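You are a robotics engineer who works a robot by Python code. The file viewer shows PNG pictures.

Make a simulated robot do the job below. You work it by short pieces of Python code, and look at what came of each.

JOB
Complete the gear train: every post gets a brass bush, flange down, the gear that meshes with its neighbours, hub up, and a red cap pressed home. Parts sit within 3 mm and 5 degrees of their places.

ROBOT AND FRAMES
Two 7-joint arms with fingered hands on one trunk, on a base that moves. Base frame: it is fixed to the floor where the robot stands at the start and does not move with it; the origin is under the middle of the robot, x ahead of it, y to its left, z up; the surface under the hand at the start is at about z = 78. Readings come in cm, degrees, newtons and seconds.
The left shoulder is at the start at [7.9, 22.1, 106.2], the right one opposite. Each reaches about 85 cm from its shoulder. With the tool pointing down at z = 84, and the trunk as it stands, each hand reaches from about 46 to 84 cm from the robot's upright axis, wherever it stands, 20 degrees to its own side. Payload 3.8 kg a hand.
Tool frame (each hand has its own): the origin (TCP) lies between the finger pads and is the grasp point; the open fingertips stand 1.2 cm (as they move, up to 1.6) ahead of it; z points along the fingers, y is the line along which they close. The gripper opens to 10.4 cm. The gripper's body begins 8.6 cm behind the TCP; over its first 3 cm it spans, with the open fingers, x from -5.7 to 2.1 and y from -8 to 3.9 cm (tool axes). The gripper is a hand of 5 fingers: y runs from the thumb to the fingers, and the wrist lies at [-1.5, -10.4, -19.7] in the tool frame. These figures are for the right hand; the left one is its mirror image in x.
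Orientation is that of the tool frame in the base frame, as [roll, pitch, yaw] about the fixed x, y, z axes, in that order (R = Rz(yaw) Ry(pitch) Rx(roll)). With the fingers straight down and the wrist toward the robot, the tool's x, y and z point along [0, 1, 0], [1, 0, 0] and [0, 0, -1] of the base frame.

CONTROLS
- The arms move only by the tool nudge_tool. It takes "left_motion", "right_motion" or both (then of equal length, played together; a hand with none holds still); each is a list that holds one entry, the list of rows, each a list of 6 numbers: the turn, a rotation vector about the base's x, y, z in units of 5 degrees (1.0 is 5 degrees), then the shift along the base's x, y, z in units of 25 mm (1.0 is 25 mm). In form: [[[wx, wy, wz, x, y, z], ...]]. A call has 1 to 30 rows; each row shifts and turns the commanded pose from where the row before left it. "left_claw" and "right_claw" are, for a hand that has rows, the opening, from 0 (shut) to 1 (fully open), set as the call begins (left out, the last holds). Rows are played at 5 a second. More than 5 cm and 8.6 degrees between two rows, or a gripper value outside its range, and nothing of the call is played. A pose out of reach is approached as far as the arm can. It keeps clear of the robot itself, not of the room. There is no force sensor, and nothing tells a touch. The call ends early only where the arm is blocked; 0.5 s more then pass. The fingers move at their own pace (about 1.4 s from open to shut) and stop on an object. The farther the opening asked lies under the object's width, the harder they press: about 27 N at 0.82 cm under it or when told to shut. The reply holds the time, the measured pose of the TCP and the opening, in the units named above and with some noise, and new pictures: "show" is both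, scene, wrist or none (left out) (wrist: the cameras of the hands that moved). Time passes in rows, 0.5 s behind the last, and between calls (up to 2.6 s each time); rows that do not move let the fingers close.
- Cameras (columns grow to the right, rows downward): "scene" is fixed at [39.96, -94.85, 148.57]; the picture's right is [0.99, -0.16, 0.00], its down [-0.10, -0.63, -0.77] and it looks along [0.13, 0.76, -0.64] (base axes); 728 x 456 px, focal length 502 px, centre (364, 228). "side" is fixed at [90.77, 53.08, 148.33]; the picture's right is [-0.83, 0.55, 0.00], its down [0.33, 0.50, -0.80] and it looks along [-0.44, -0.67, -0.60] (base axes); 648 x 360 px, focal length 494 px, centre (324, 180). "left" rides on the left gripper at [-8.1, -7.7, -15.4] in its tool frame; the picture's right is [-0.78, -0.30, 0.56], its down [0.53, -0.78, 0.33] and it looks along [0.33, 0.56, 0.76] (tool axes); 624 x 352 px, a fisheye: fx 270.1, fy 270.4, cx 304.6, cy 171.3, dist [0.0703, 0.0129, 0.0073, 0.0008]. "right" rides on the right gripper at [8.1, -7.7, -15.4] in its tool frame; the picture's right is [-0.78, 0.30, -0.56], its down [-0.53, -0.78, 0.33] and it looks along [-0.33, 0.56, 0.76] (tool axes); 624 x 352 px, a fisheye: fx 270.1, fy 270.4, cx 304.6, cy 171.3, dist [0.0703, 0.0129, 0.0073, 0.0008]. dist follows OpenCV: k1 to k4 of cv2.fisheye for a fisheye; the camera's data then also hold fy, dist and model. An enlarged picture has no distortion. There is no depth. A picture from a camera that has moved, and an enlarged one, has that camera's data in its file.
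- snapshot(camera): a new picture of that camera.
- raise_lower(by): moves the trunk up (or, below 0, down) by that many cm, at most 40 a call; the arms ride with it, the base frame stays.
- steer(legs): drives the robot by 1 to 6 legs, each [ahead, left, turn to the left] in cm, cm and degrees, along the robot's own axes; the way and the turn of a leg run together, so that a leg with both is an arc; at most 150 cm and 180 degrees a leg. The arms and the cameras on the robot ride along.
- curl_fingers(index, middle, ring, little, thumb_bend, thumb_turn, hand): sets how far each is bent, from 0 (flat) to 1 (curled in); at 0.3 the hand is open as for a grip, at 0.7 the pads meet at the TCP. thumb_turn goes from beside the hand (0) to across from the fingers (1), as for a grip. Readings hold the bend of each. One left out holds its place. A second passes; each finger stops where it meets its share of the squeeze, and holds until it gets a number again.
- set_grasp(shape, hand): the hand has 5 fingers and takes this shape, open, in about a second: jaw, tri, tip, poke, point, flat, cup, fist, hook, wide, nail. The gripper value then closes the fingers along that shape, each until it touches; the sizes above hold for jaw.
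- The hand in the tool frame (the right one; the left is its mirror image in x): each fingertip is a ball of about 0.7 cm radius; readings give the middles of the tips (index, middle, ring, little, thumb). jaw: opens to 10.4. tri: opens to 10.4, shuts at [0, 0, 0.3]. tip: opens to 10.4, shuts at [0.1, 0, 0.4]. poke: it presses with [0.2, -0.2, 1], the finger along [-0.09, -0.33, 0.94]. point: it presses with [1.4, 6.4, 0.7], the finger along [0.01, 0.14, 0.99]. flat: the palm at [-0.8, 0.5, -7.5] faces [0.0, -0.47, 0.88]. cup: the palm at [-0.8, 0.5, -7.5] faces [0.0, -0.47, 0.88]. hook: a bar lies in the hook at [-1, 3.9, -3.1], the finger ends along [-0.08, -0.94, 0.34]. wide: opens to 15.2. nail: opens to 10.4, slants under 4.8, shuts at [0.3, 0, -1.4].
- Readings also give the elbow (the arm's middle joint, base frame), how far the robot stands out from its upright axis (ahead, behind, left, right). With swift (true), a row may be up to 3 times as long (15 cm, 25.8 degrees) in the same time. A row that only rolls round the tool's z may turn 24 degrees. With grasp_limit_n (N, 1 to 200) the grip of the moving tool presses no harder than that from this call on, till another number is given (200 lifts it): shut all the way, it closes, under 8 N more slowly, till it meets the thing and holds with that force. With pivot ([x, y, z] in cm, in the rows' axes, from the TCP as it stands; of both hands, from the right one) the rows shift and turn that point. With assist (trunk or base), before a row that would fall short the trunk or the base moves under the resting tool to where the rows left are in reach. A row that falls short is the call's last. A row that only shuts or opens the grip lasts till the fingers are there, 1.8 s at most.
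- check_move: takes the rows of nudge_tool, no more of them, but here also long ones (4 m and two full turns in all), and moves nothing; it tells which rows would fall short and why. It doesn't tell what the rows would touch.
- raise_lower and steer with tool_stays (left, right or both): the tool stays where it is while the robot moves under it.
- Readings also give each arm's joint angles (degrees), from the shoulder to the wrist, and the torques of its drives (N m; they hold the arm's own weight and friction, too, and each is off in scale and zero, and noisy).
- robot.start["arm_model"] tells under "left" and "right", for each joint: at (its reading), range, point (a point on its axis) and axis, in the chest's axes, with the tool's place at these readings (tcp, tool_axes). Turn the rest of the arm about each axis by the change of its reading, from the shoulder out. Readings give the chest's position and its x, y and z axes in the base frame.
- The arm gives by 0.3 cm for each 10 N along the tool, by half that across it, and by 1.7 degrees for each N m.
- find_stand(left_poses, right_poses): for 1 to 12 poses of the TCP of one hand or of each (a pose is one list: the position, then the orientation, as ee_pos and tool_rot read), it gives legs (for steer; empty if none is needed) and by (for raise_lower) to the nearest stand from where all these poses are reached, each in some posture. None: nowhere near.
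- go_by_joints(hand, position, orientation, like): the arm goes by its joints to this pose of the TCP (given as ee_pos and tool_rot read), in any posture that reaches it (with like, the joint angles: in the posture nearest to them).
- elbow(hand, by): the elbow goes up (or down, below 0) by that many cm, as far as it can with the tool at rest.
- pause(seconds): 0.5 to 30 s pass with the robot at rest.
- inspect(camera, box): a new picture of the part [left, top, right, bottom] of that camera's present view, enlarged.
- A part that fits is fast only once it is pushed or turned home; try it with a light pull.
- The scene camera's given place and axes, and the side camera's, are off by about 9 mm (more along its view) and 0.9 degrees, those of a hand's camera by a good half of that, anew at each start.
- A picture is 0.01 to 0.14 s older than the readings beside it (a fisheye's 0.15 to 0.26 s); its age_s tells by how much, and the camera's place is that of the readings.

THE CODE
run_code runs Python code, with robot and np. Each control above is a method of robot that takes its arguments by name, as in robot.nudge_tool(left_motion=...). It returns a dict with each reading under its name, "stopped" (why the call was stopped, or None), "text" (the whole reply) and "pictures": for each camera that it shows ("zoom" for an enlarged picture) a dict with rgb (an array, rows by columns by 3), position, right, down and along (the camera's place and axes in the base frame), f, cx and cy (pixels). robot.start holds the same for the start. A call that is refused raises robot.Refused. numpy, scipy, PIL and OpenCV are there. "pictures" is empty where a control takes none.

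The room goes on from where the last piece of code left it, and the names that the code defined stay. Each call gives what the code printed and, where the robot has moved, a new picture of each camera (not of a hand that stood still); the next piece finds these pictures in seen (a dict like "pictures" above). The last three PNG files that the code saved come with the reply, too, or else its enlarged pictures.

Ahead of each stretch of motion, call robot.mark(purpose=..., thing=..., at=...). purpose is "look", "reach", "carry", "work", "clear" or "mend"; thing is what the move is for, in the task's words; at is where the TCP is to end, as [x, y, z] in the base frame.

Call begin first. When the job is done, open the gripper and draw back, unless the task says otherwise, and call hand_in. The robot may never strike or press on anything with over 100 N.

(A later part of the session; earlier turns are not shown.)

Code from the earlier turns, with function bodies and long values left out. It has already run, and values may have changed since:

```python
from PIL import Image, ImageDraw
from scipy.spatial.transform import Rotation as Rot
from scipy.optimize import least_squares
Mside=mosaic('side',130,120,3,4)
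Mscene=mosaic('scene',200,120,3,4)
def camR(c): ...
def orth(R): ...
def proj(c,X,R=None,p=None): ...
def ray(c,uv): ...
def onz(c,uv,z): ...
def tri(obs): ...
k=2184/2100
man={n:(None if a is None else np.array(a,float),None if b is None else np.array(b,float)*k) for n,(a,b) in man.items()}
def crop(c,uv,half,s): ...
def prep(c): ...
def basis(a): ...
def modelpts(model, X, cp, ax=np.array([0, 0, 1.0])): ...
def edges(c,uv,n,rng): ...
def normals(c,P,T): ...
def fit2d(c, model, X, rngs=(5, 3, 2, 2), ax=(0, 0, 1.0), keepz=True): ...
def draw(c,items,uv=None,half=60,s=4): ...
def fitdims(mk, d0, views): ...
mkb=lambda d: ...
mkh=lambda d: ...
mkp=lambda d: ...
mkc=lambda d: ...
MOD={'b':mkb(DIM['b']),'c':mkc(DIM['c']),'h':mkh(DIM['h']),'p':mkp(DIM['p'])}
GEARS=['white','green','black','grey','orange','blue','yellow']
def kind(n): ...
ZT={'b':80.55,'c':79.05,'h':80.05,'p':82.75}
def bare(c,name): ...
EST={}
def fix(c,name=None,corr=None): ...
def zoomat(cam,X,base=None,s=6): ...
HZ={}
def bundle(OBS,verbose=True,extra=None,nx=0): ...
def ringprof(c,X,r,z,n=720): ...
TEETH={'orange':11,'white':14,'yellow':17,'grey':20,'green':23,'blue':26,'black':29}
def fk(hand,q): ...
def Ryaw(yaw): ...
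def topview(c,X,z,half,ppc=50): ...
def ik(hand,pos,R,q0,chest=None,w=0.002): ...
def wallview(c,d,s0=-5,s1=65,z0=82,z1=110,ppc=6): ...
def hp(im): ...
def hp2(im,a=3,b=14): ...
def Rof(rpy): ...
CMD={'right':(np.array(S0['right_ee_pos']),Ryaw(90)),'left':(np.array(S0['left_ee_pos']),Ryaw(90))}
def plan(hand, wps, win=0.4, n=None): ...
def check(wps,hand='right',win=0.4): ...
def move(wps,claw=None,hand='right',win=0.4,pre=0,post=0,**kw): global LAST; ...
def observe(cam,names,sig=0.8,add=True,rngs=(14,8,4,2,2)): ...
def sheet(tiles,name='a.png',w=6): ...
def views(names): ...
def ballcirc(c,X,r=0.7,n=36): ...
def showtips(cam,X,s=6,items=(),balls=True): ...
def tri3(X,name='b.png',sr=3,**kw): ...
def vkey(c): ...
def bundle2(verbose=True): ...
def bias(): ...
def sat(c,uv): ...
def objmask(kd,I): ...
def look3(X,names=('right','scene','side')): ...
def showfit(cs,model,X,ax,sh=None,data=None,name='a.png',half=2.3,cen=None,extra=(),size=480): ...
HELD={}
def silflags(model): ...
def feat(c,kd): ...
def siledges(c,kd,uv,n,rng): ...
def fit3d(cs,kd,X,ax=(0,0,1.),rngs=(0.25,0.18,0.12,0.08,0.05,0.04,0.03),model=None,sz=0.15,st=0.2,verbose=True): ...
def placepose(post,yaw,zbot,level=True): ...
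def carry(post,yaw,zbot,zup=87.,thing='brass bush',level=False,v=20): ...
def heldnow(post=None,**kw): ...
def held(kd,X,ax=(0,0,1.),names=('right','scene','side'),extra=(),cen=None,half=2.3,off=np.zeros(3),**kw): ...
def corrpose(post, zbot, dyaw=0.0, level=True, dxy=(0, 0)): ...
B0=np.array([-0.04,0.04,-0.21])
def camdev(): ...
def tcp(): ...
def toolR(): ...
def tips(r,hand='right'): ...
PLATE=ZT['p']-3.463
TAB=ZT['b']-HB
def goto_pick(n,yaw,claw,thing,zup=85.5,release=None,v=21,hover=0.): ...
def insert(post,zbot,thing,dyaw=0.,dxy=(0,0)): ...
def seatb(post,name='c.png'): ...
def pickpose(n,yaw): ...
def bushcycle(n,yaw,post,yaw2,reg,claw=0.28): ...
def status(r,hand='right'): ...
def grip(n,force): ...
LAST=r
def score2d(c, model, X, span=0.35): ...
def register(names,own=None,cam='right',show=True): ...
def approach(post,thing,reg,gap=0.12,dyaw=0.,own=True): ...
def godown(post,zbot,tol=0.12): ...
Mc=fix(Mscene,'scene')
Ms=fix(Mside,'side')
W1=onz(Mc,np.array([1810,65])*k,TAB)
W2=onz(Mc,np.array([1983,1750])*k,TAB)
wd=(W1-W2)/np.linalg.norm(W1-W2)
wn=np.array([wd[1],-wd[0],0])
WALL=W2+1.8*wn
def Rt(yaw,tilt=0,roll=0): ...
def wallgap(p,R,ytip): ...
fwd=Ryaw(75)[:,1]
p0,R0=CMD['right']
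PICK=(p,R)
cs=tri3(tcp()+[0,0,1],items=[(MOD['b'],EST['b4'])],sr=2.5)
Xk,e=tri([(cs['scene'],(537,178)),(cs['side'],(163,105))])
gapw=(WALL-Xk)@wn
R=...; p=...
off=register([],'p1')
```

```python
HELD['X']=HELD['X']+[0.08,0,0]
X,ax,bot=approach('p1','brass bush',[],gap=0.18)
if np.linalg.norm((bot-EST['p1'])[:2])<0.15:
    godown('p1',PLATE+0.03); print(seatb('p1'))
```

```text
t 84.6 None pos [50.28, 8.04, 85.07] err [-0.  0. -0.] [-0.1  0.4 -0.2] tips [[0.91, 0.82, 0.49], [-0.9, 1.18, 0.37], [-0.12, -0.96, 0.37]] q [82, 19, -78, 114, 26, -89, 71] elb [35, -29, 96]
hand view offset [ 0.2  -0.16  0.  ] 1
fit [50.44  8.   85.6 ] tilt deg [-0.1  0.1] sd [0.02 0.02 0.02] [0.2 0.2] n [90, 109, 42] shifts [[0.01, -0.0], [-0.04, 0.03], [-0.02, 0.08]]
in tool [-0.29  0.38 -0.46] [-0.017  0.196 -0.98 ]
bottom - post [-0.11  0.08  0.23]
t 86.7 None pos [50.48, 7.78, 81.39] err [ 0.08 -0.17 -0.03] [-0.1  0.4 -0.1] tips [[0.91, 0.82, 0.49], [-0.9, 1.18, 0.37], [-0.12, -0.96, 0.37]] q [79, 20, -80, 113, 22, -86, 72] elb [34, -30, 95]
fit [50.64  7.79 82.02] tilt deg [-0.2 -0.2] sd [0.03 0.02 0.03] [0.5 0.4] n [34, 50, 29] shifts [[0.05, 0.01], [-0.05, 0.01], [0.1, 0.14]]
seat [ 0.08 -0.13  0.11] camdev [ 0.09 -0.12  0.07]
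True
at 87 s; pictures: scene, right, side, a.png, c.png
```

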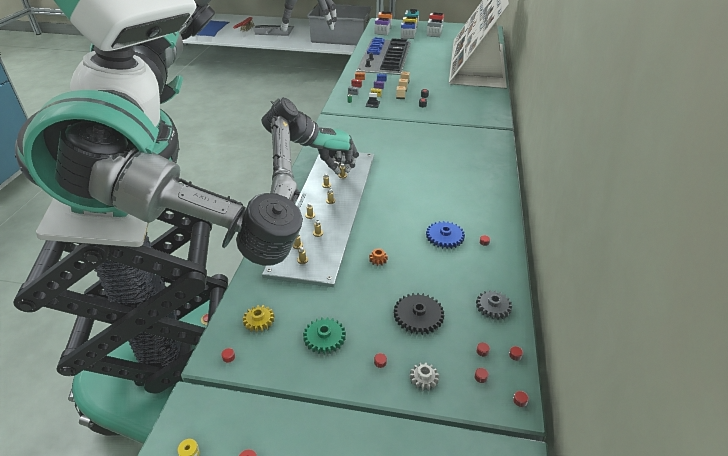

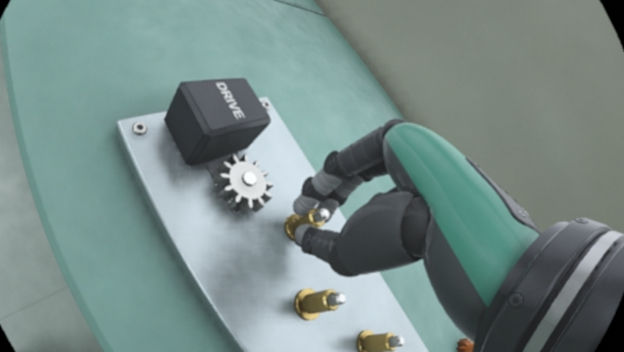

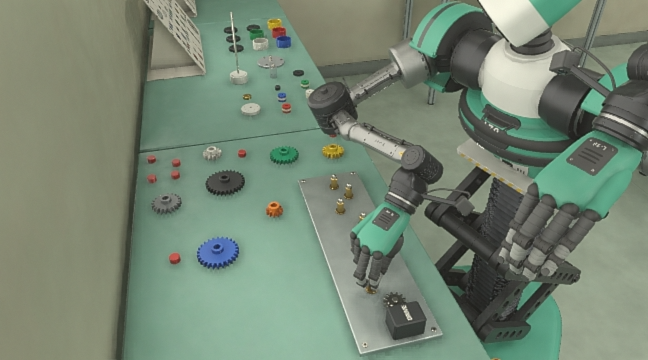

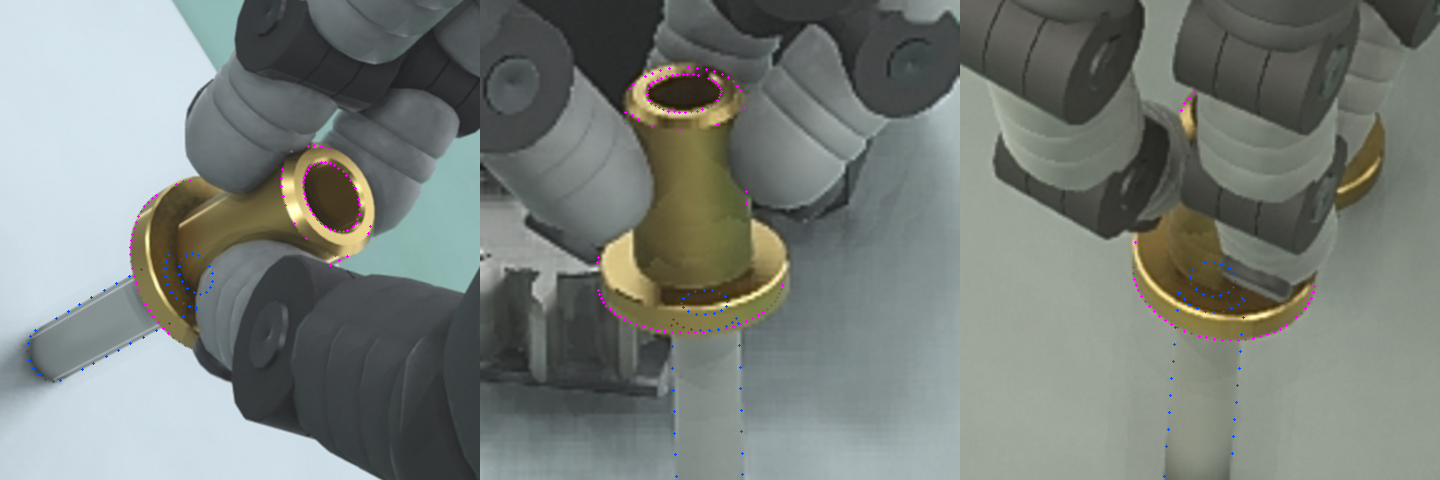

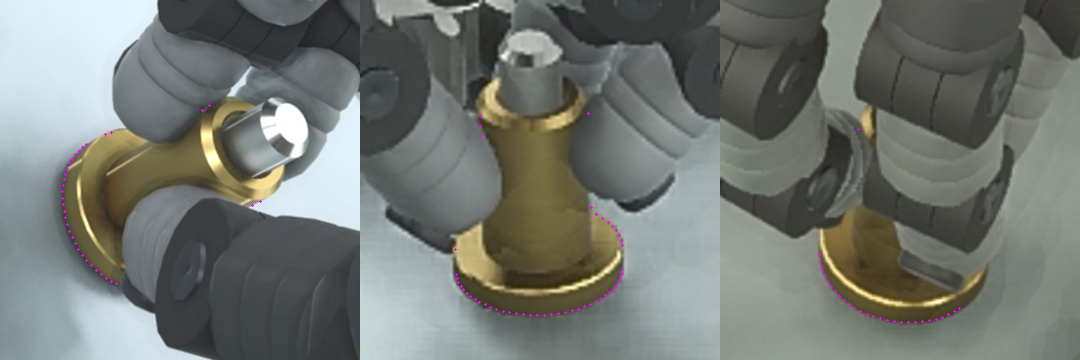

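```python
def refix(c): return fix(dict(c['nom'],rgb=c['rgb']))
TEETH['drive']=12
cg=refix(HZ['right','green']); FACE=ZT['h']-0.963
cd=zoomat('right',EST['drive']-[0,0,0.8],s=3)
Xd,e=tri([(Ms,man['drive'][0]),(Mc,man['drive'][1])]); EST['drive']=Xd; print(Xd,FACE,PLATE)
ims=[topview(cg,EST['green']+[2,0,0],FACE,2.5,130),topview(Mc,EST['green']+[2,0,0],FACE,2.5,130),topview(cd,EST['drive'],PLATE+0.35+1.19,2.5,130)]
Image.fromarray(np.hstack(ims)).save('a.png')
```

```text
[49.55089905 13.11368571 81.10835415] 79.25969227676266 79.29954210175002
at 87 s; pictures: a.png
```

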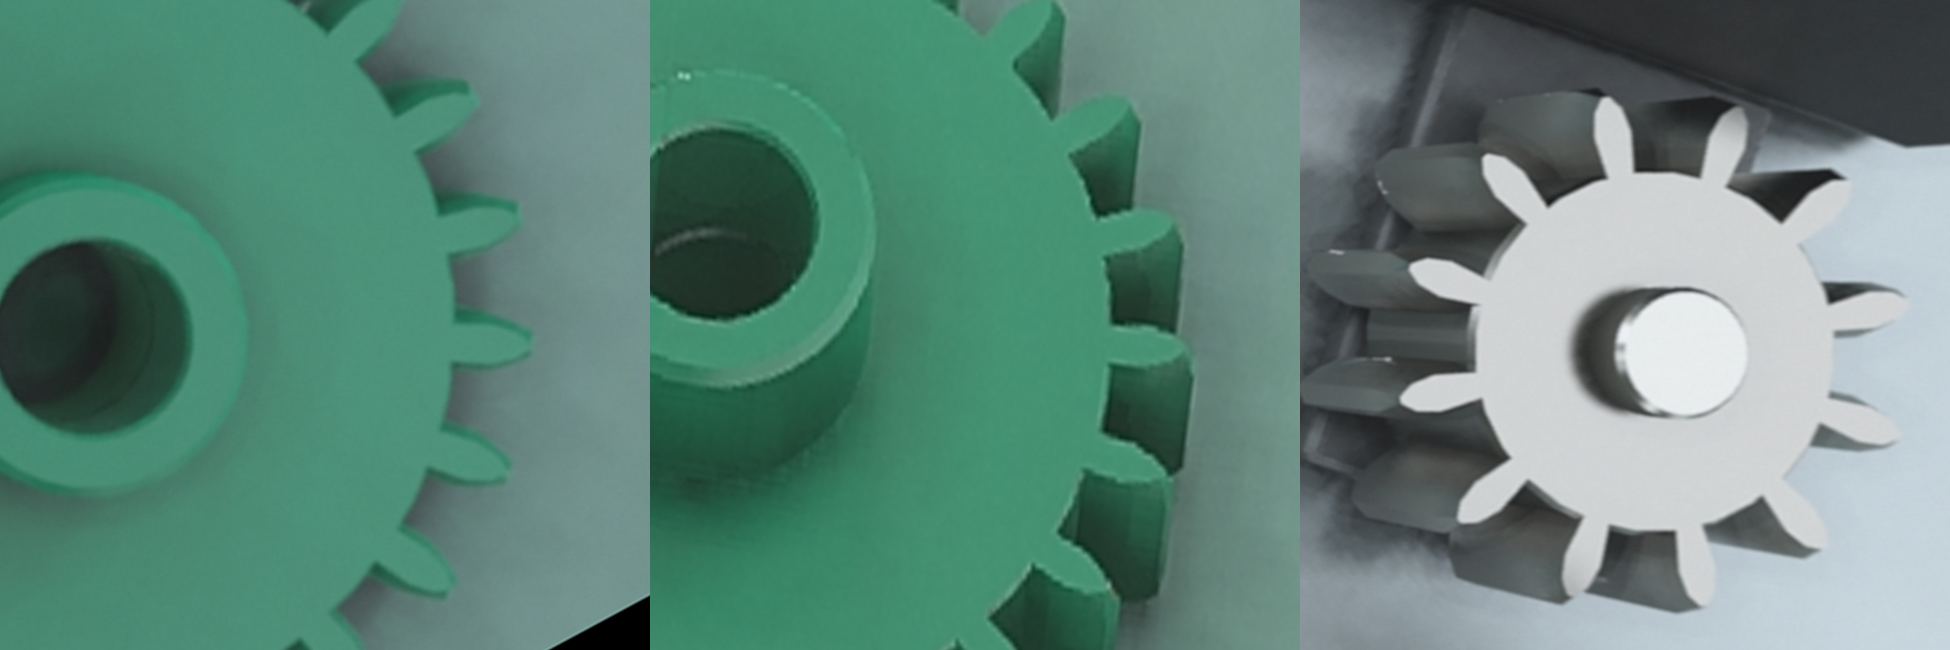

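```python
def handspheres():
    t=np.array(LAST['right_fingertips']); S=[]
    def chain(pts):
        for (a,ra),(b,rb) in zip(pts,pts[1:]):
            for s in np.linspace(0,1,5): S.append(np.r_[np.array(a)*(1-s)+np.array(b)*s,ra*(1-s)+rb*s])
    for x,y,z in t[:2]: chain([((x,y,z),0.78),((x,y+1.4,-0.7),0.85),((x,y+3.0,-2.9),0.9),((x,3.3,-7.8),1.1)])
    y=t[4,1]; chain([((0,y,0.3),0.85),((0,y-0.9,-1.5),1.0),((0.3,-3.7,-4.6),1.4),((0.5,-3.3,-8.5),2.0)])
    chain([((-2.7,3.2,-7.5),1.0),((-2.6,3.0,-2.8),0.9),((-2.6,0.7,-2.5),0.9),((-2.5,-0.6,-5.5),0.8)])
    chain([((-4.4,2.8,-7),1.0),((-4.2,2.3,-3.2),0.9),((-4,0.2,-3.3),0.9),((-3.7,-0.7,-6.2),0.8)])
    chain([((-3.5,1.5,-9),2.2),((-3,-3,-12),2.4),((-1.5,-6,-15),4),((-1.5,-10.4,-19.7),4.5)]); chain([((0,1.5,-9),2.0),((0,-3,-12),2.2)])
    S=np.array(S); return np.c_[tcp()+S[:,:3]@toolR().T,S[:,3]]
def hidden(c,P,S):
    v=P-c['position']; L=np.linalg.norm(v,axis=1); v=v/L[:,None]; d=S[:,:3]-c['position']; s=v@d.T
    return (((d**2).sum(1)[None]-s**2<S[:,3]**2)&(s<L[:,None])).any(1)
_GM={}
def gearlocal(g):
    if g in _GM: return _GM[g]
    N=TEETH[g]; rp=0.15*N; P=[];Nn=[];hub=[]; zf=-0.963
    for j in range(N):
        a=2*np.pi*j/N; e=np.array([np.cos(a),np.sin(a),0]); t=np.array([-e[1],e[0],0])
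        for dr,w,sl in ((-0.36,0.115,-0.1),(-0.24,0.13,0),(-0.12,0.13,0.1),(0.0,0.105,0.3)):
            for s in(1,-1): P.append(e*(rp+dr)+s*w*t+[0,0,zf]); Nn.append(s*t+sl*e); hub.append(0)
        if N>11:
            for f_ in (0.35,0.5,0.65):
                b=a+f_*2*np.pi/N; e=np.array([np.cos(b),np.sin(b),0]); P.append(e*(rp-0.45)+[0,0,zf]); Nn.append(e); hub.append(0)
    if g!='drive':
        for b in np.arange(48)*2*np.pi/48:
            e=np.array([np.cos(b),np.sin(b),0]); P.append(e*0.728); Nn.append(-e); hub.append(1)
    Nn=np.array(Nn); Nn/=np.linalg.norm(Nn,axis=1,keepdims=True)
    _GM[g]=(np.array(P),Nn,np.array(hub,bool)); return _GM[g]
def gearR(t,ph):
    a=np.r_[t,1.]; a/=np.linalg.norm(a); return Rot.from_rotvec(np.cross([0,0,1.],a)).as_matrix()@Rot.from_rotvec([0,0,ph]).as_matrix()
def gearpts(c,g,X,t,ph):
    P,Nn,hub=gearlocal(g); R=gearR(t,ph); W=X+P@R.T; uv=proj(c,W); T=np.cross([0,0,1.],Nn)@R.T
    d=proj(c,W+0.01*T)-uv; n=np.c_[-d[:,1],d[:,0]]; n/=np.linalg.norm(n,axis=1,keepdims=True)
    n*=np.sign(((proj(c,W+0.01*Nn@R.T)-uv)*n).sum(1))[:,None]
    return W,uv,n
def gearvis(c,g,X,W,extra=None):
    hub=gearlocal(g)[2]; S=handspheres()
    if extra is not None: S=np.vstack([S,extra])
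    v=~hidden(c,W,S)
    if g!='drive': v&=hub|~hidden(c,W,np.array([np.r_[X-[0,0,0.35],1.22]]))
    H,Wd=c['rgb'].shape[:2]; uv=proj(c,W); return v&(uv[:,0]>5)&(uv[:,1]>5)&(uv[:,0]<Wd-5)&(uv[:,1]<H-5)
def ppcm(c,X): return np.linalg.norm(proj(c,X+0.5*c['right'])[0]-proj(c,X)[0])*2
def gscore(c,uv,n,ppc):
    # top face on the inner side: brighter than the flank beside it, or of another colour
    d=max(1.2,0.04*ppc); a=sat(c,uv-d*n); b=sat(c,uv+d*n); return np.sqrt(np.linalg.norm(a-b,axis=1))
def gphase(cs,g,X,t=(0,0),extra=None):
    N=TEETH[g]; phs=np.arange(48)*2*np.pi/N/48; sc=np.zeros(48); hub=gearlocal(g)[2]; rp=0.15*N
    for c in cs:
        # likeness to the top face's colour along a ring through the teeth
        th=np.arange(720)*2*np.pi/720; R=gearR(t,0); ring=lambda r,z=-0.963:X+np.c_[r*np.cos(th),r*np.sin(th),np.full(720,z)]@R.T
        S=handspheres() if extra is None else np.vstack([handspheres(),extra]); H,Wd=c['rgb'].shape[:2]
        def vis(W,h=True):
            uv=proj(c,W); return ~hidden(c,W,np.vstack([S,np.r_[X-[0,0,0.35],1.22]]) if h and g!='drive' else S)&(uv[:,0]>2)&(uv[:,1]>2)&(uv[:,0]<Wd-2)&(uv[:,1]<H-2)
        W0=ring(rp-0.6) if N>14 or g=='drive' else ring(0.92,0); v0=vis(W0,N>14)
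        if v0.sum()<20: continue
        col=np.median(sat(c,proj(c,W0[v0])),0)
        for dr in(-0.28,-0.15):
            W=ring(rp+dr); v=vis(W)
            if v.sum()<40: continue
            s=np.exp(-(np.linalg.norm(sat(c,proj(c,W[v]))-col,axis=1)/(0.12*np.linalg.norm(col)))**2); s-=s.mean()
            sc+=(s[None]*np.cos(N*(th[v][None]-phs[:,None]))).sum(1)
    return phs[sc.argmax()],sc.max()
def gearfit(cs,g,X,ax=(0,0,1.),ph=None,rngs=(0.12,0.09,0.06,0.045,0.035),sp=(1,1,0.15),st=0.15,extra=None,verbose=True,hubfirst=True):
    X=np.array(X,float); X0=X.copy(); ax=np.array(ax,float); t=ax[:2]/ax[2]; sh=np.zeros((len(cs),2)); ppc=[ppcm(c,X) for c in cs]; hub=gearlocal(g)[2]; N=TEETH[g]
    if ph is None: ph,s_=gphase(cs,g,X,t,extra)
    for rg in rngs:
        data=[]
        for i,c in enumerate(cs):
            W,uv,n=gearpts(c,g,X,t,ph); uv=uv+sh[i]*ppc[i]; e,b,ok=edges(c,uv,n,max(2,round(rg*ppc[i]))); ok&=gearvis(c,g,X,W,extra)&(b>4)
            if not hubfirst: ok&=~hub
            data.append((uv+e[:,None]*n,n,ok))
        Pl=gearlocal(g)[0]
        def res(p):
            W=p[:3]+Pl@gearR(p[3:5],p[5]).T; out=[]
            for i,(c,(q,n,ok)) in enumerate(zip(cs,data)):
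                r=((proj(c,W[ok])+p[6+2*i:8+2*i]*ppc[i]-q[ok])*n[ok]).sum(1)/(0.5+0.012*ppc[i]); s_=max(1.,rg*ppc[i]/5); out.append(np.sign(r)*s_*np.sqrt(np.log1p((r/s_)**2))*0.6) if ok.any() else None
            out.append(p[6:]/np.repeat([0.02 if c['name']=='right' else 0.04 for c in cs],2)); out.append((p[:3]-X0)/sp); out.append(p[3:5]/st)
            return np.concatenate(out)
        f=least_squares(res,np.r_[X,t,ph,sh.ravel()],x_scale=0.05); X=f.x[:3]; t=f.x[3:5]; ph=f.x[5]; sh=f.x[6:].reshape(-1,2)
    sd=np.sqrt(np.diag(np.linalg.pinv(f.jac.T@f.jac))); ax=np.r_[t,1]/np.linalg.norm(np.r_[t,1])
    if verbose: print(g,X.round(2),'tilt',np.degrees(t).round(1),'phase',round(np.degrees(ph)%(360/N),2),'sd',sd[:3].round(2),np.degrees(sd[3:6]).round(1),'n',[int(d[2].sum()) for d in data],'sh',sh.round(2).tolist())
    return dict(g=g,X=X,ax=ax,t=t,ph=ph,sh=sh,data=data)
def showgear(cs,Fs,name='a.png',size=600,cen=None,half=None,extra=()):
    tiles=[];F=Fs[0]; half=half or 0.15*TEETH[F['g']]+0.9
    for i,c in enumerate(cs):
        ppc=ppcm(c,F['X']); q=proj(c,F['X']-[0,0,1.2] if cen is None else cen)[0]; h=int(half*ppc); x0,y0=int(q[0]-h),int(q[1]-h); s=size/(2*h)
        im=Image.fromarray(c['rgb']).crop((x0,y0,x0+2*h,y0+2*h)).resize((size,size),Image.BICUBIC); D=ImageDraw.Draw(im)
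        for G in Fs:
            W,uv,n=gearpts(c,G['g'],G['X'],G['t'],G['ph']); uv=uv+G['sh'][i]*ppc
            for p in ((uv-[x0,y0])*s)[G['data'][i][2]]: D.ellipse([p[0]-1,p[1]-1,p[0]+1,p[1]+1],fill=(255,0,255) if G is F else (255,0,0))
        for m,Y in extra:
            for p in (proj(c,modelpts(m,Y,c['position'])[0])-[x0,y0])*s: D.ellipse([p[0]-1,p[1]-1,p[0]+1,p[1]+1],fill=(0,80,255))
        tiles.append(np.array(im))
    if name: Image.fromarray(np.hstack(tiles)).save(name)
    return np.hstack(tiles)
PH={};tiles=[]
for g in GEARS:
    F=gearfit([Mc],g,EST[g],sp=(0.1,0.1,0.01),st=0.002,verbose=True); PH[g]=F['ph']; tiles.append(showgear([Mc],[F],None,440))
GTOP=PLATE+0.35+2.15
Xd=np.r_[EST['drive'][:2],GTOP]
F=gearfit([cd],'drive',Xd,sp=(0.3,0.3,0.01),st=0.002); PH['drive']=F['ph']; tiles.append(showgear([cd],[F],None,440))
sheet(tiles,w=4)
```

```text
white [ 56.59 -50.85  80.22] tilt [-0. -0.] phase 18.12 sd [0.04 0.04 0.01] [0.1 0.1 0.2] n [168] sh [[-0.0, -0.0]]
green [ 41.45 -40.14  80.22] tilt [-0.  -0.1] phase 13.1 sd [0.04 0.05 0.01] [0.1 0.1 0.1] n [286] sh [[0.0, -0.02]]
black [ 58.89 -37.74  80.22] tilt [-0.  -0.1] phase 3.84 sd [0.04 0.05 0.01] [0.1 0.1 0.1] n [346] sh [[-0.0, -0.03]]
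grey [ 73.12 -37.84  80.22] tilt [-0.  -0.1] phase 12.32 sd [0.04 0.05 0.01] [0.1 0.1 0.1] n [265] sh [[-0.0, -0.02]]
orange [ 54.21 -22.14  80.22] tilt [-0.  0.] phase 24.99 sd [0.04 0.05 0.01] [0.1 0.1 0.4] n [108] sh [[-0.0, -0.0]]
blue [ 69.8  -17.07  80.22] tilt [-0.  -0.1] phase 10.75 sd [0.04 0.05 0.01] [0.1 0.1 0.1] n [331] sh [[-0.0, -0.02]]
yellow [ 30.11 -34.55  80.22] tilt [ 0. -0.] phase 6.75 sd [0.04 0.05 0.01] [0.1 0.1 0.1] n [209] sh [[-0.0, -0.01]]
drive [49.6  13.15 81.8 ] tilt [-0.  0.] phase 21.29 sd [0.03 0.02 0.01] [0.1 0.1 0.3] n [50] sh [[0.0, -0.0]]
at 87 s; pictures: a.png
```

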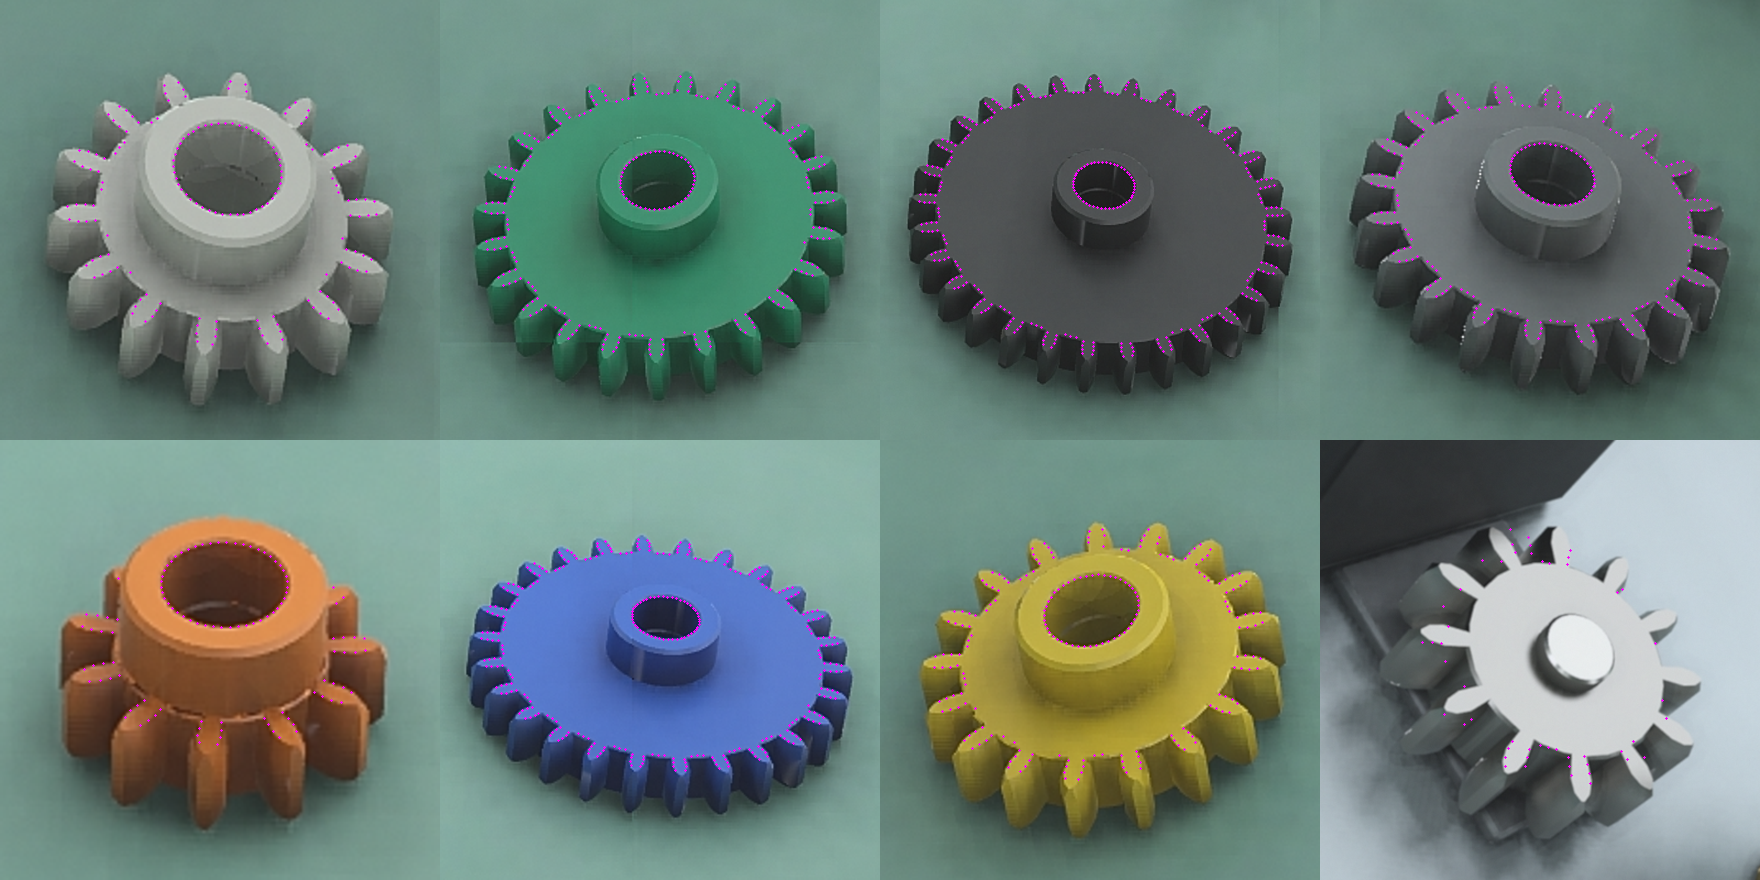

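```python
F=gearfit([cd],'drive',Xd+[0.23,-0.19,0],sp=(0.3,0.3,0.01),st=0.002); PH['drive']=F['ph']; t1=showgear([cd],[F],None,440)
c2=refix(HZ['left','p1']); F2=gearfit([c2],'drive',Xd,ph=F['ph'],sp=(0.3,0.3,0.01),st=0.002); t2=showgear([c2],[F2],None,440)
Image.fromarray(np.hstack([t1,t2])).save('c.png')
ORDER=['drive','green','white','black','yellow','blue','orange','grey']
POST={g:('drive' if i==0 else f'p{i}') for i,g in enumerate(ORDER)}
def wantphase(g,phA=None):
    A=ORDER[ORDER.index(g)-1]; d=EST[POST[g]]-EST[POST[A]]; al=np.arctan2(d[1],d[0]); phA=PH[A] if phA is None else phA
    a=(al-phA)*TEETH[A]/(2*np.pi); b=0.5-a
    return al+np.pi-b*2*np.pi/TEETH[g]
def dphase(g,ph,near=0.):
    P_=360/TEETH[g]; d=np.degrees(wantphase(g)-ph); return (d-near+P_/2)%P_-P_/2+near
print('turn needed',dphase('green',PH['green']))
def gearpick(g,yaw,tilt=2.):
    R=Rt(yaw,tilt); return np.r_[EST[g][:2],FACE+0.66+0.34]-(R@[0.04,0,0.34])*[1,1,0],R
def reach(p,R,claw,thing,release,zup=85.5,v=21,hover=0.,relclaw=None):
    p0,R0=CMD['right']
    if release:
        robot.mark(purpose='clear',thing=release,at=[float(p0[0]),float(p0[1]),zup]); move([],claw=relclaw or claw,pre=1)
    robot.mark(purpose='reach',thing=thing,at=p.tolist())
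    d=(p-p0)*[1,1,0]; u=d/np.linalg.norm(d)
    return move([(np.r_[p0[:2],zup-0.7],R0,14),(np.r_[p0[:2],zup]+1.5*u,R0,v),(np.r_[p[:2],zup-0.5]-1.0*u-B0*[1,1,0],R,v),(np.r_[p[:2],max(zup-2.5,p[2]+hover+0.5)]-B0,R,12),(p-B0+[0,0,hover],R,6)],claw=claw)
assert abs(np.degrees(F['ph'])%30-10.6)<2
p,R=gearpick('green',110)
reach(p,R,0.38,'green gear','brass bush',relclaw=0.28)
cs=tri3(tcp()+[0,0,-0.3],items=[(MOD['h'],EST['green'])],sr=2.5)
```

```text
drive [49.76 12.91 81.8 ] tilt [-0.  0.] phase 10.92 sd [0.03 0.02 0.01] [0.1 0.1 0.2] n [132] sh [[0.01, -0.01]]
drive [49.64 13.12 81.8 ] tilt [-0. -0.] phase 11.27 sd [0.04 0.04 0.01] [0.1 0.1 0.4] n [59] sh [[-0.0, -0.0]]
turn needed 1.7075392169867802
t 88.4 None pos [50.5, 7.79, 81.37] err [ 0.1  -0.16 -0.05] [-0.1  0.4 -0.1] tips [[0.9, 2.21, 0.4], [-0.87, 2.17, 0.39], [0.01, -2.12, 0.36]] q [79, 20, -80, 113, 22, -86, 72] elb [34, -30, 95]
t 92.3 None pos [41.4, -40.33, 80.48] err [-0.06 -0.19  0.22] [ 0.  -0.1 -0. ] tips [[0.92, 2.67, 0.47], [-0.88, 2.76, 0.38], [0.0, -2.79, 0.25]] q [71, 113, -76, 125, 98, -30, -11] elb [1, -50, 111]
at 92 s; pictures: scene, right, side, c.png, b.png
```

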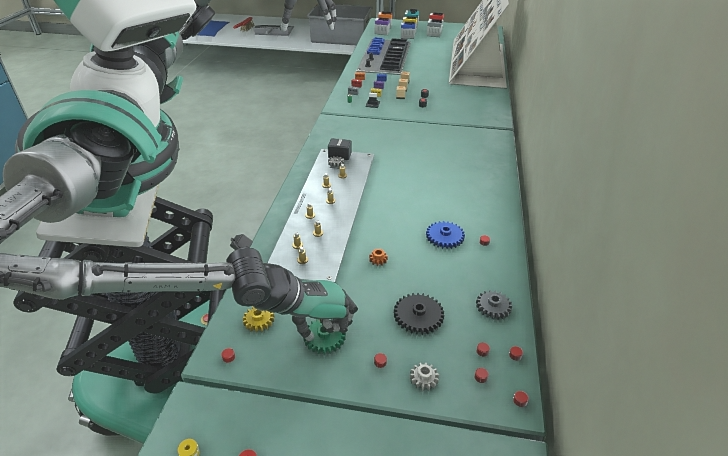

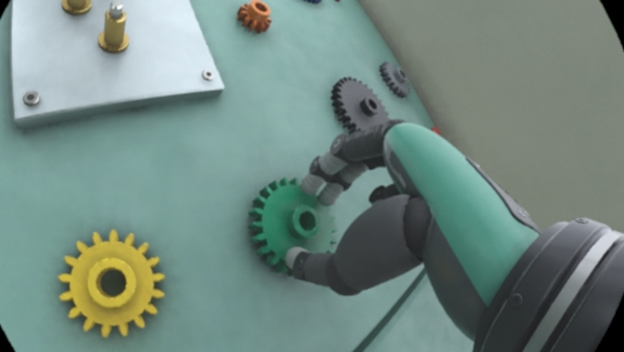

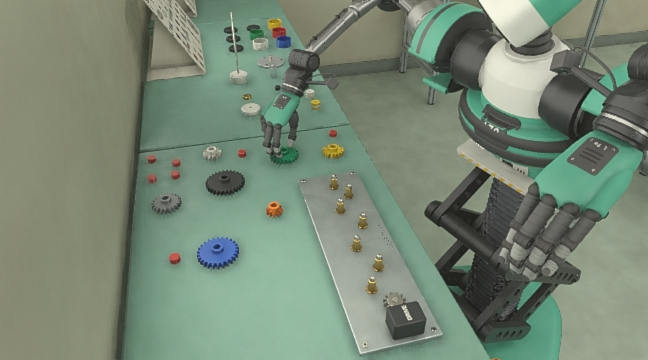

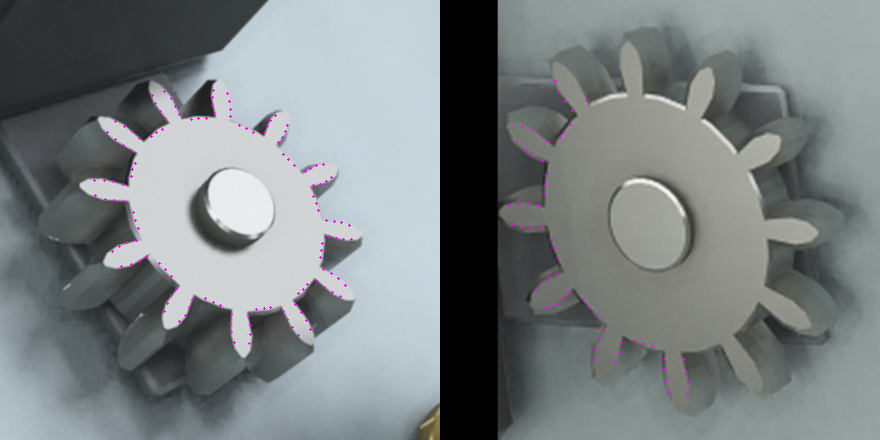

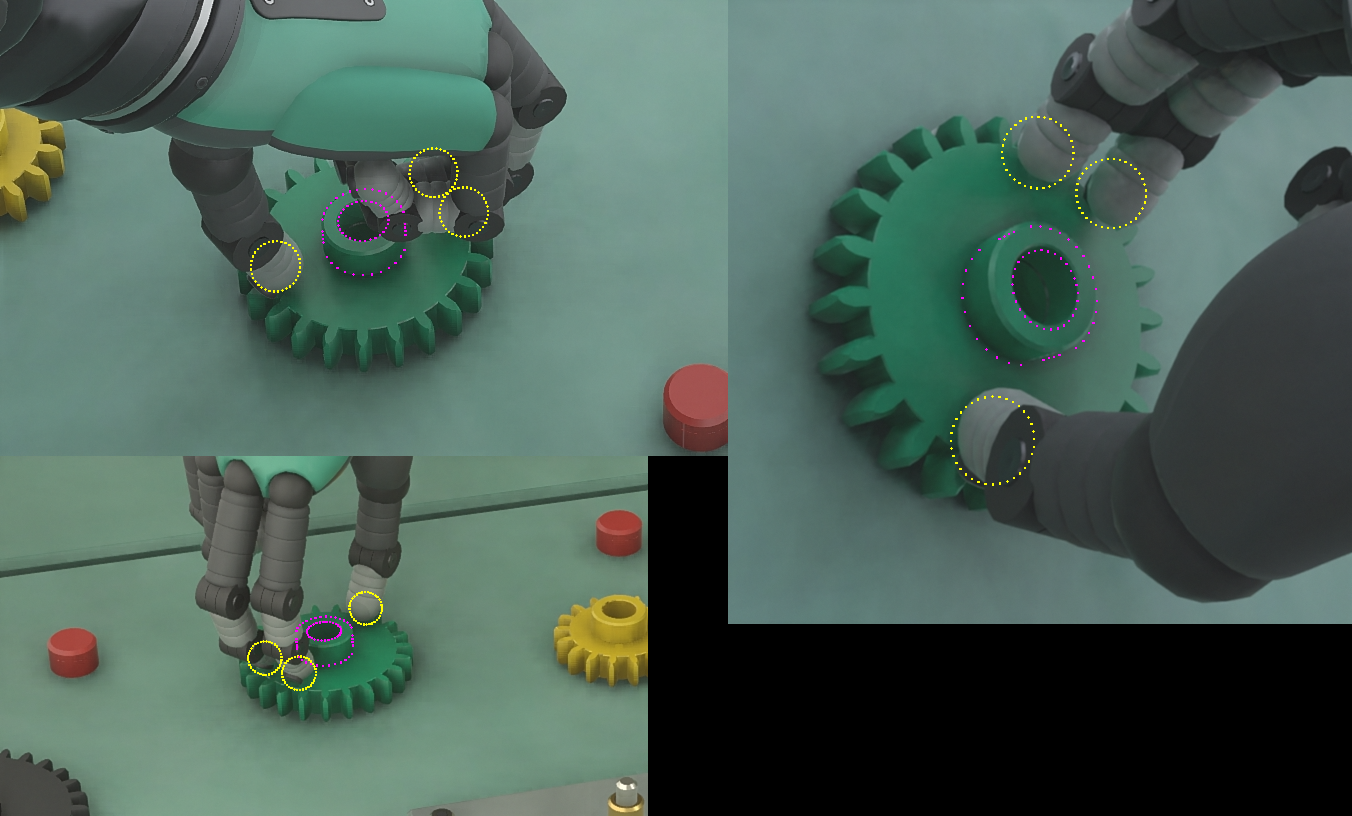

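```python
print('camdev',camdev().round(2))
def lookg(g,X,names=('right','scene','side'),cen=None,extra_r=0.):
    cs=[]; r_=0.15*TEETH[g]+0.8+extra_r
    for cam in names:
        c=zoomat(cam,X-[0,0,1] if cen is None else cen,s=float(np.clip(12.0/r_,1.8,4.2)) if cam=='right' else 6)
        if c is not None: cs.append(c)
    return cs
def heldg(g,X,ax=(0,0,1.),ph=None,off=np.zeros(3),names=('right','scene','side'),name='a.png',**kw):
    cs=lookg(g,X,names)
    for c in cs:
        if c['name']=='right': c['position']=c['position']-off
    # start from the hub's hole in the hand view
    Xh=score2d(cs[0],[('c',0.728,0,-180,174,50)],X,0.4)
    F=gearfit(cs,g,Xh,ax,ph,**kw); showgear(cs,[F],name)
    HELD.update(kd='h',g=g,X=F['X'],ax=F['ax'],ph=F['ph'],p=toolR().T@(F['X']-tcp()),a=toolR().T@F['ax'],e=toolR().T@gearR(F['t'],F['ph'])[:,0],cs=cs,F=F)
    print('in tool',HELD['p'].round(2),HELD['a'].round(3)); return F
robot.mark(purpose='reach',thing='green gear',at=tcp().tolist())
move([],claw=0,pre=2,grasp_limit_n=14)
F=heldg('green',EST['green'],ph=PH['green']); print('camdev',camdev().round(2))
```

```text
camdev [-0.03 -0.13  0.23]
t 93.8 None pos [41.35, -40.32, 80.5] err [-0.11 -0.18  0.24] [ 0. -0. -0.] tips [[0.8, 2.03, 0.36], [-0.87, 2.1, 0.39], [0.03, -1.41, 0.37]] q [71, 113, -76, 126, 98, -31, -11] elb [1, -50, 111]
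green [ 41.76 -39.98  80.23] tilt [-0.   0.3] phase 13.08 sd [0.02 0.02 0.03] [0.1 0.2 0.1] n [144, 134, 209] sh [[-0.0, -0.01], [0.01, 0.03], [-0.01, 0.02]]
in tool [0.05 0.33 0.04] [ 0.005  0.036 -0.999]
camdev [-0.1  -0.06  0.36]
at 94 s; pictures: scene, right, side, a.png
```

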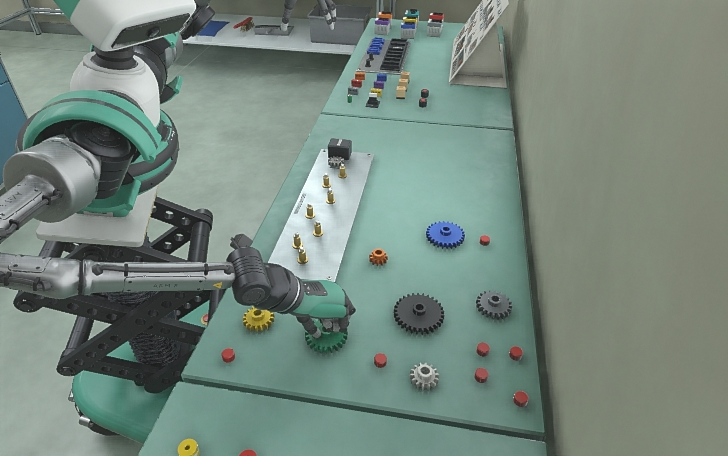

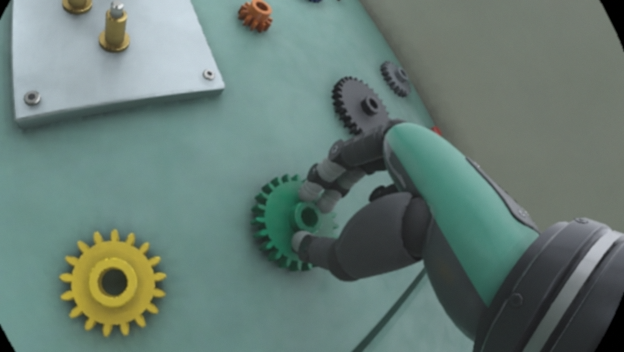

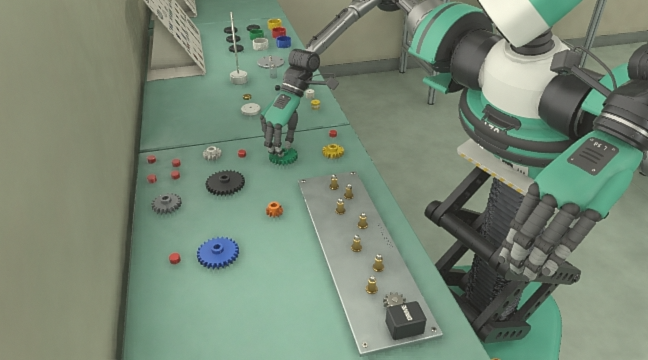

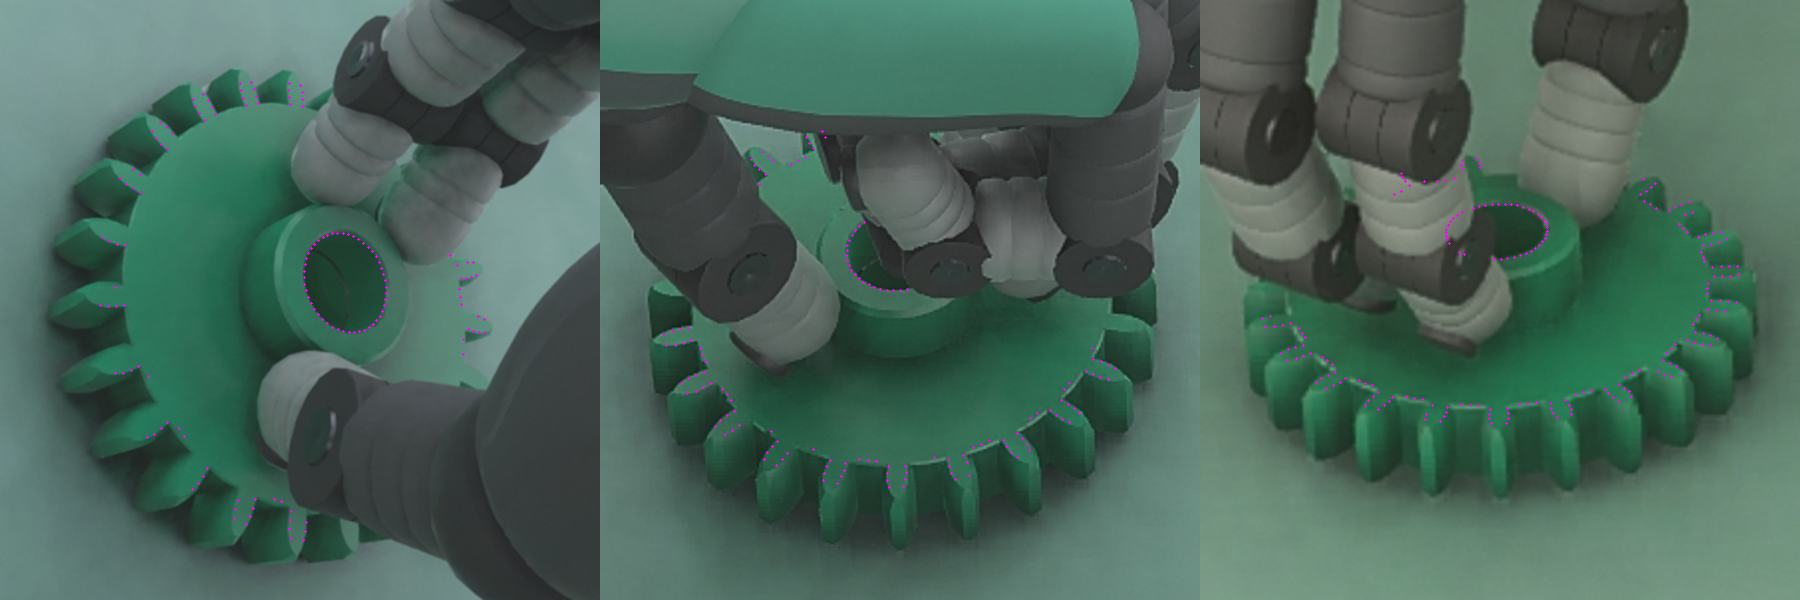

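```python
p0,R0=CMD['right']
robot.mark(purpose='carry',thing='green gear',at=[50.5,7.9,85.0])
move([(p0+[0,0,2.0],R0,5)])
F=heldg('green',HELD['X']+[0,0,1.72],ph=HELD['ph'],rngs=(0.2,0.15,0.12,0.09,0.06,0.045,0.035),sp=(1,1,0.3)); print('camdev',camdev().round(2))
```

```text
t 95.1 None pos [41.52, -40.19, 82.41] err [ 0.06 -0.05  0.15] [-0.   0.1 -0.1] tips [[0.9, 2.01, 0.38], [-0.91, 1.98, 0.36], [-0.07, -1.14, 0.35]] q [74, 114, -76, 126, 99, -34, -11] elb [1, -50, 112]
green [ 42.03 -39.93  82.13] tilt [1.3 1.1] phase 12.62 sd [0.02 0.02 0.03] [0.1 0.2 0.1] n [148, 124, 187] sh [[0.03, -0.01], [-0.03, 0.04], [0.05, 0.09]]
in tool [-0.    0.6   0.15] [ 0.01   0.062 -0.998]
camdev [ 0.08 -0.11  0.17]
at 95 s; pictures: scene, right, side, a.png
```

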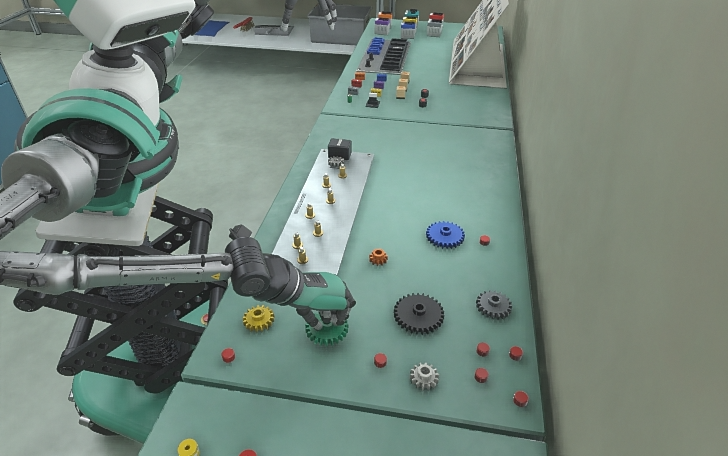

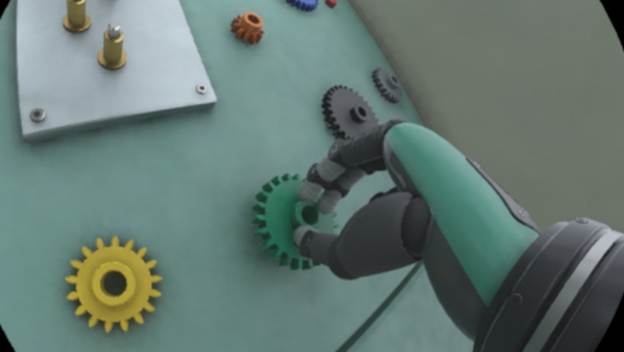

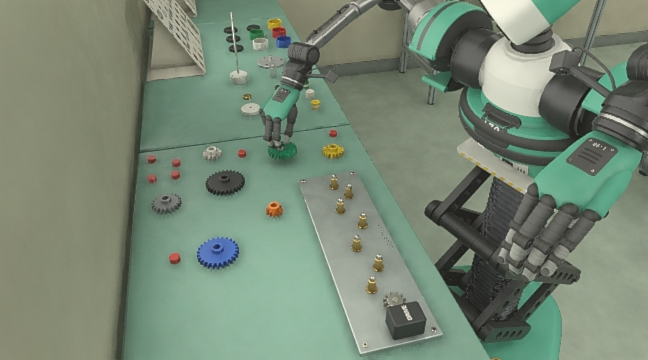

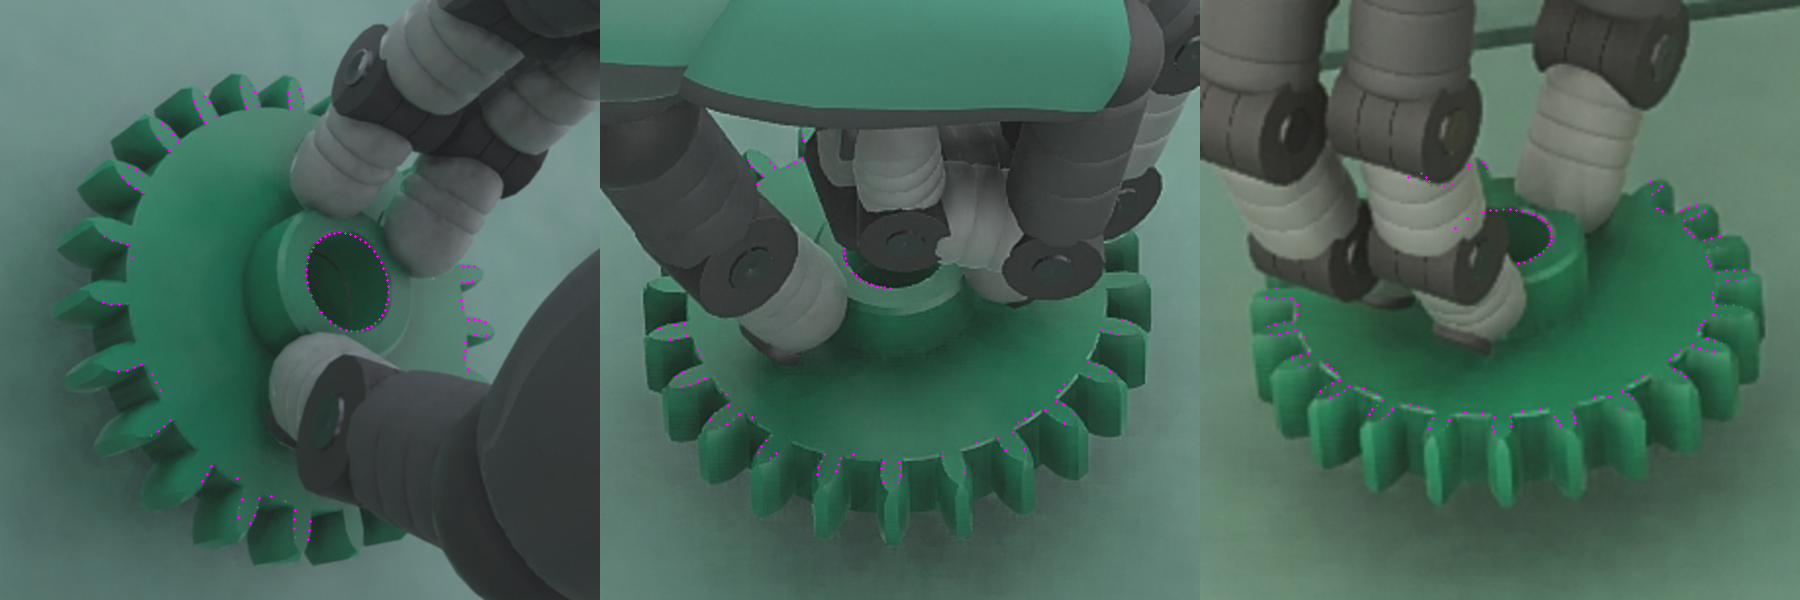

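```python
c_old=HELD['cs'][0]; u_old=proj(c_old,HELD['X'])[0]
r=robot.pause(seconds=0.8); LAST=r; status(r)
F=heldg('green',HELD['X'],HELD['ax'],ph=HELD['ph']); print('camdev',camdev().round(2))
c=HELD['cs'][0]
for cc,Xx in ((c_old,onz(c_old,u_old,82.13)),(c,F['X'])):
    Y=orth(camR(cc))@(Xx-cc['position']); print((Y[:2]/Y[2]*19).round(3))
```

```text
t 95.9 None pos [41.5, -40.21, 82.38] err [ 0.04 -0.07  0.12] [-0.   0.1 -0.1] tips [[0.9, 2.01, 0.38], [-0.91, 1.98, 0.36], [-0.07, -1.14, 0.35]] q [74, 113, -76, 126, 99, -34, -11] elb [1, -50, 112]
green [ 42.   -39.94  82.11] tilt [1.3 1.1] phase 12.6 sd [0.02 0.02 0.03] [0.1 0.2 0.1] n [162, 124, 190] sh [[0.03, -0.01], [-0.02, 0.05], [0.04, 0.1]]
in tool [-0.    0.57  0.17] [ 0.01   0.063 -0.998]
camdev [ 0.06 -0.13  0.14]
[0.362 3.14 ]
[0.358 3.139]
at 96 s; pictures: scene, side, a.png
```

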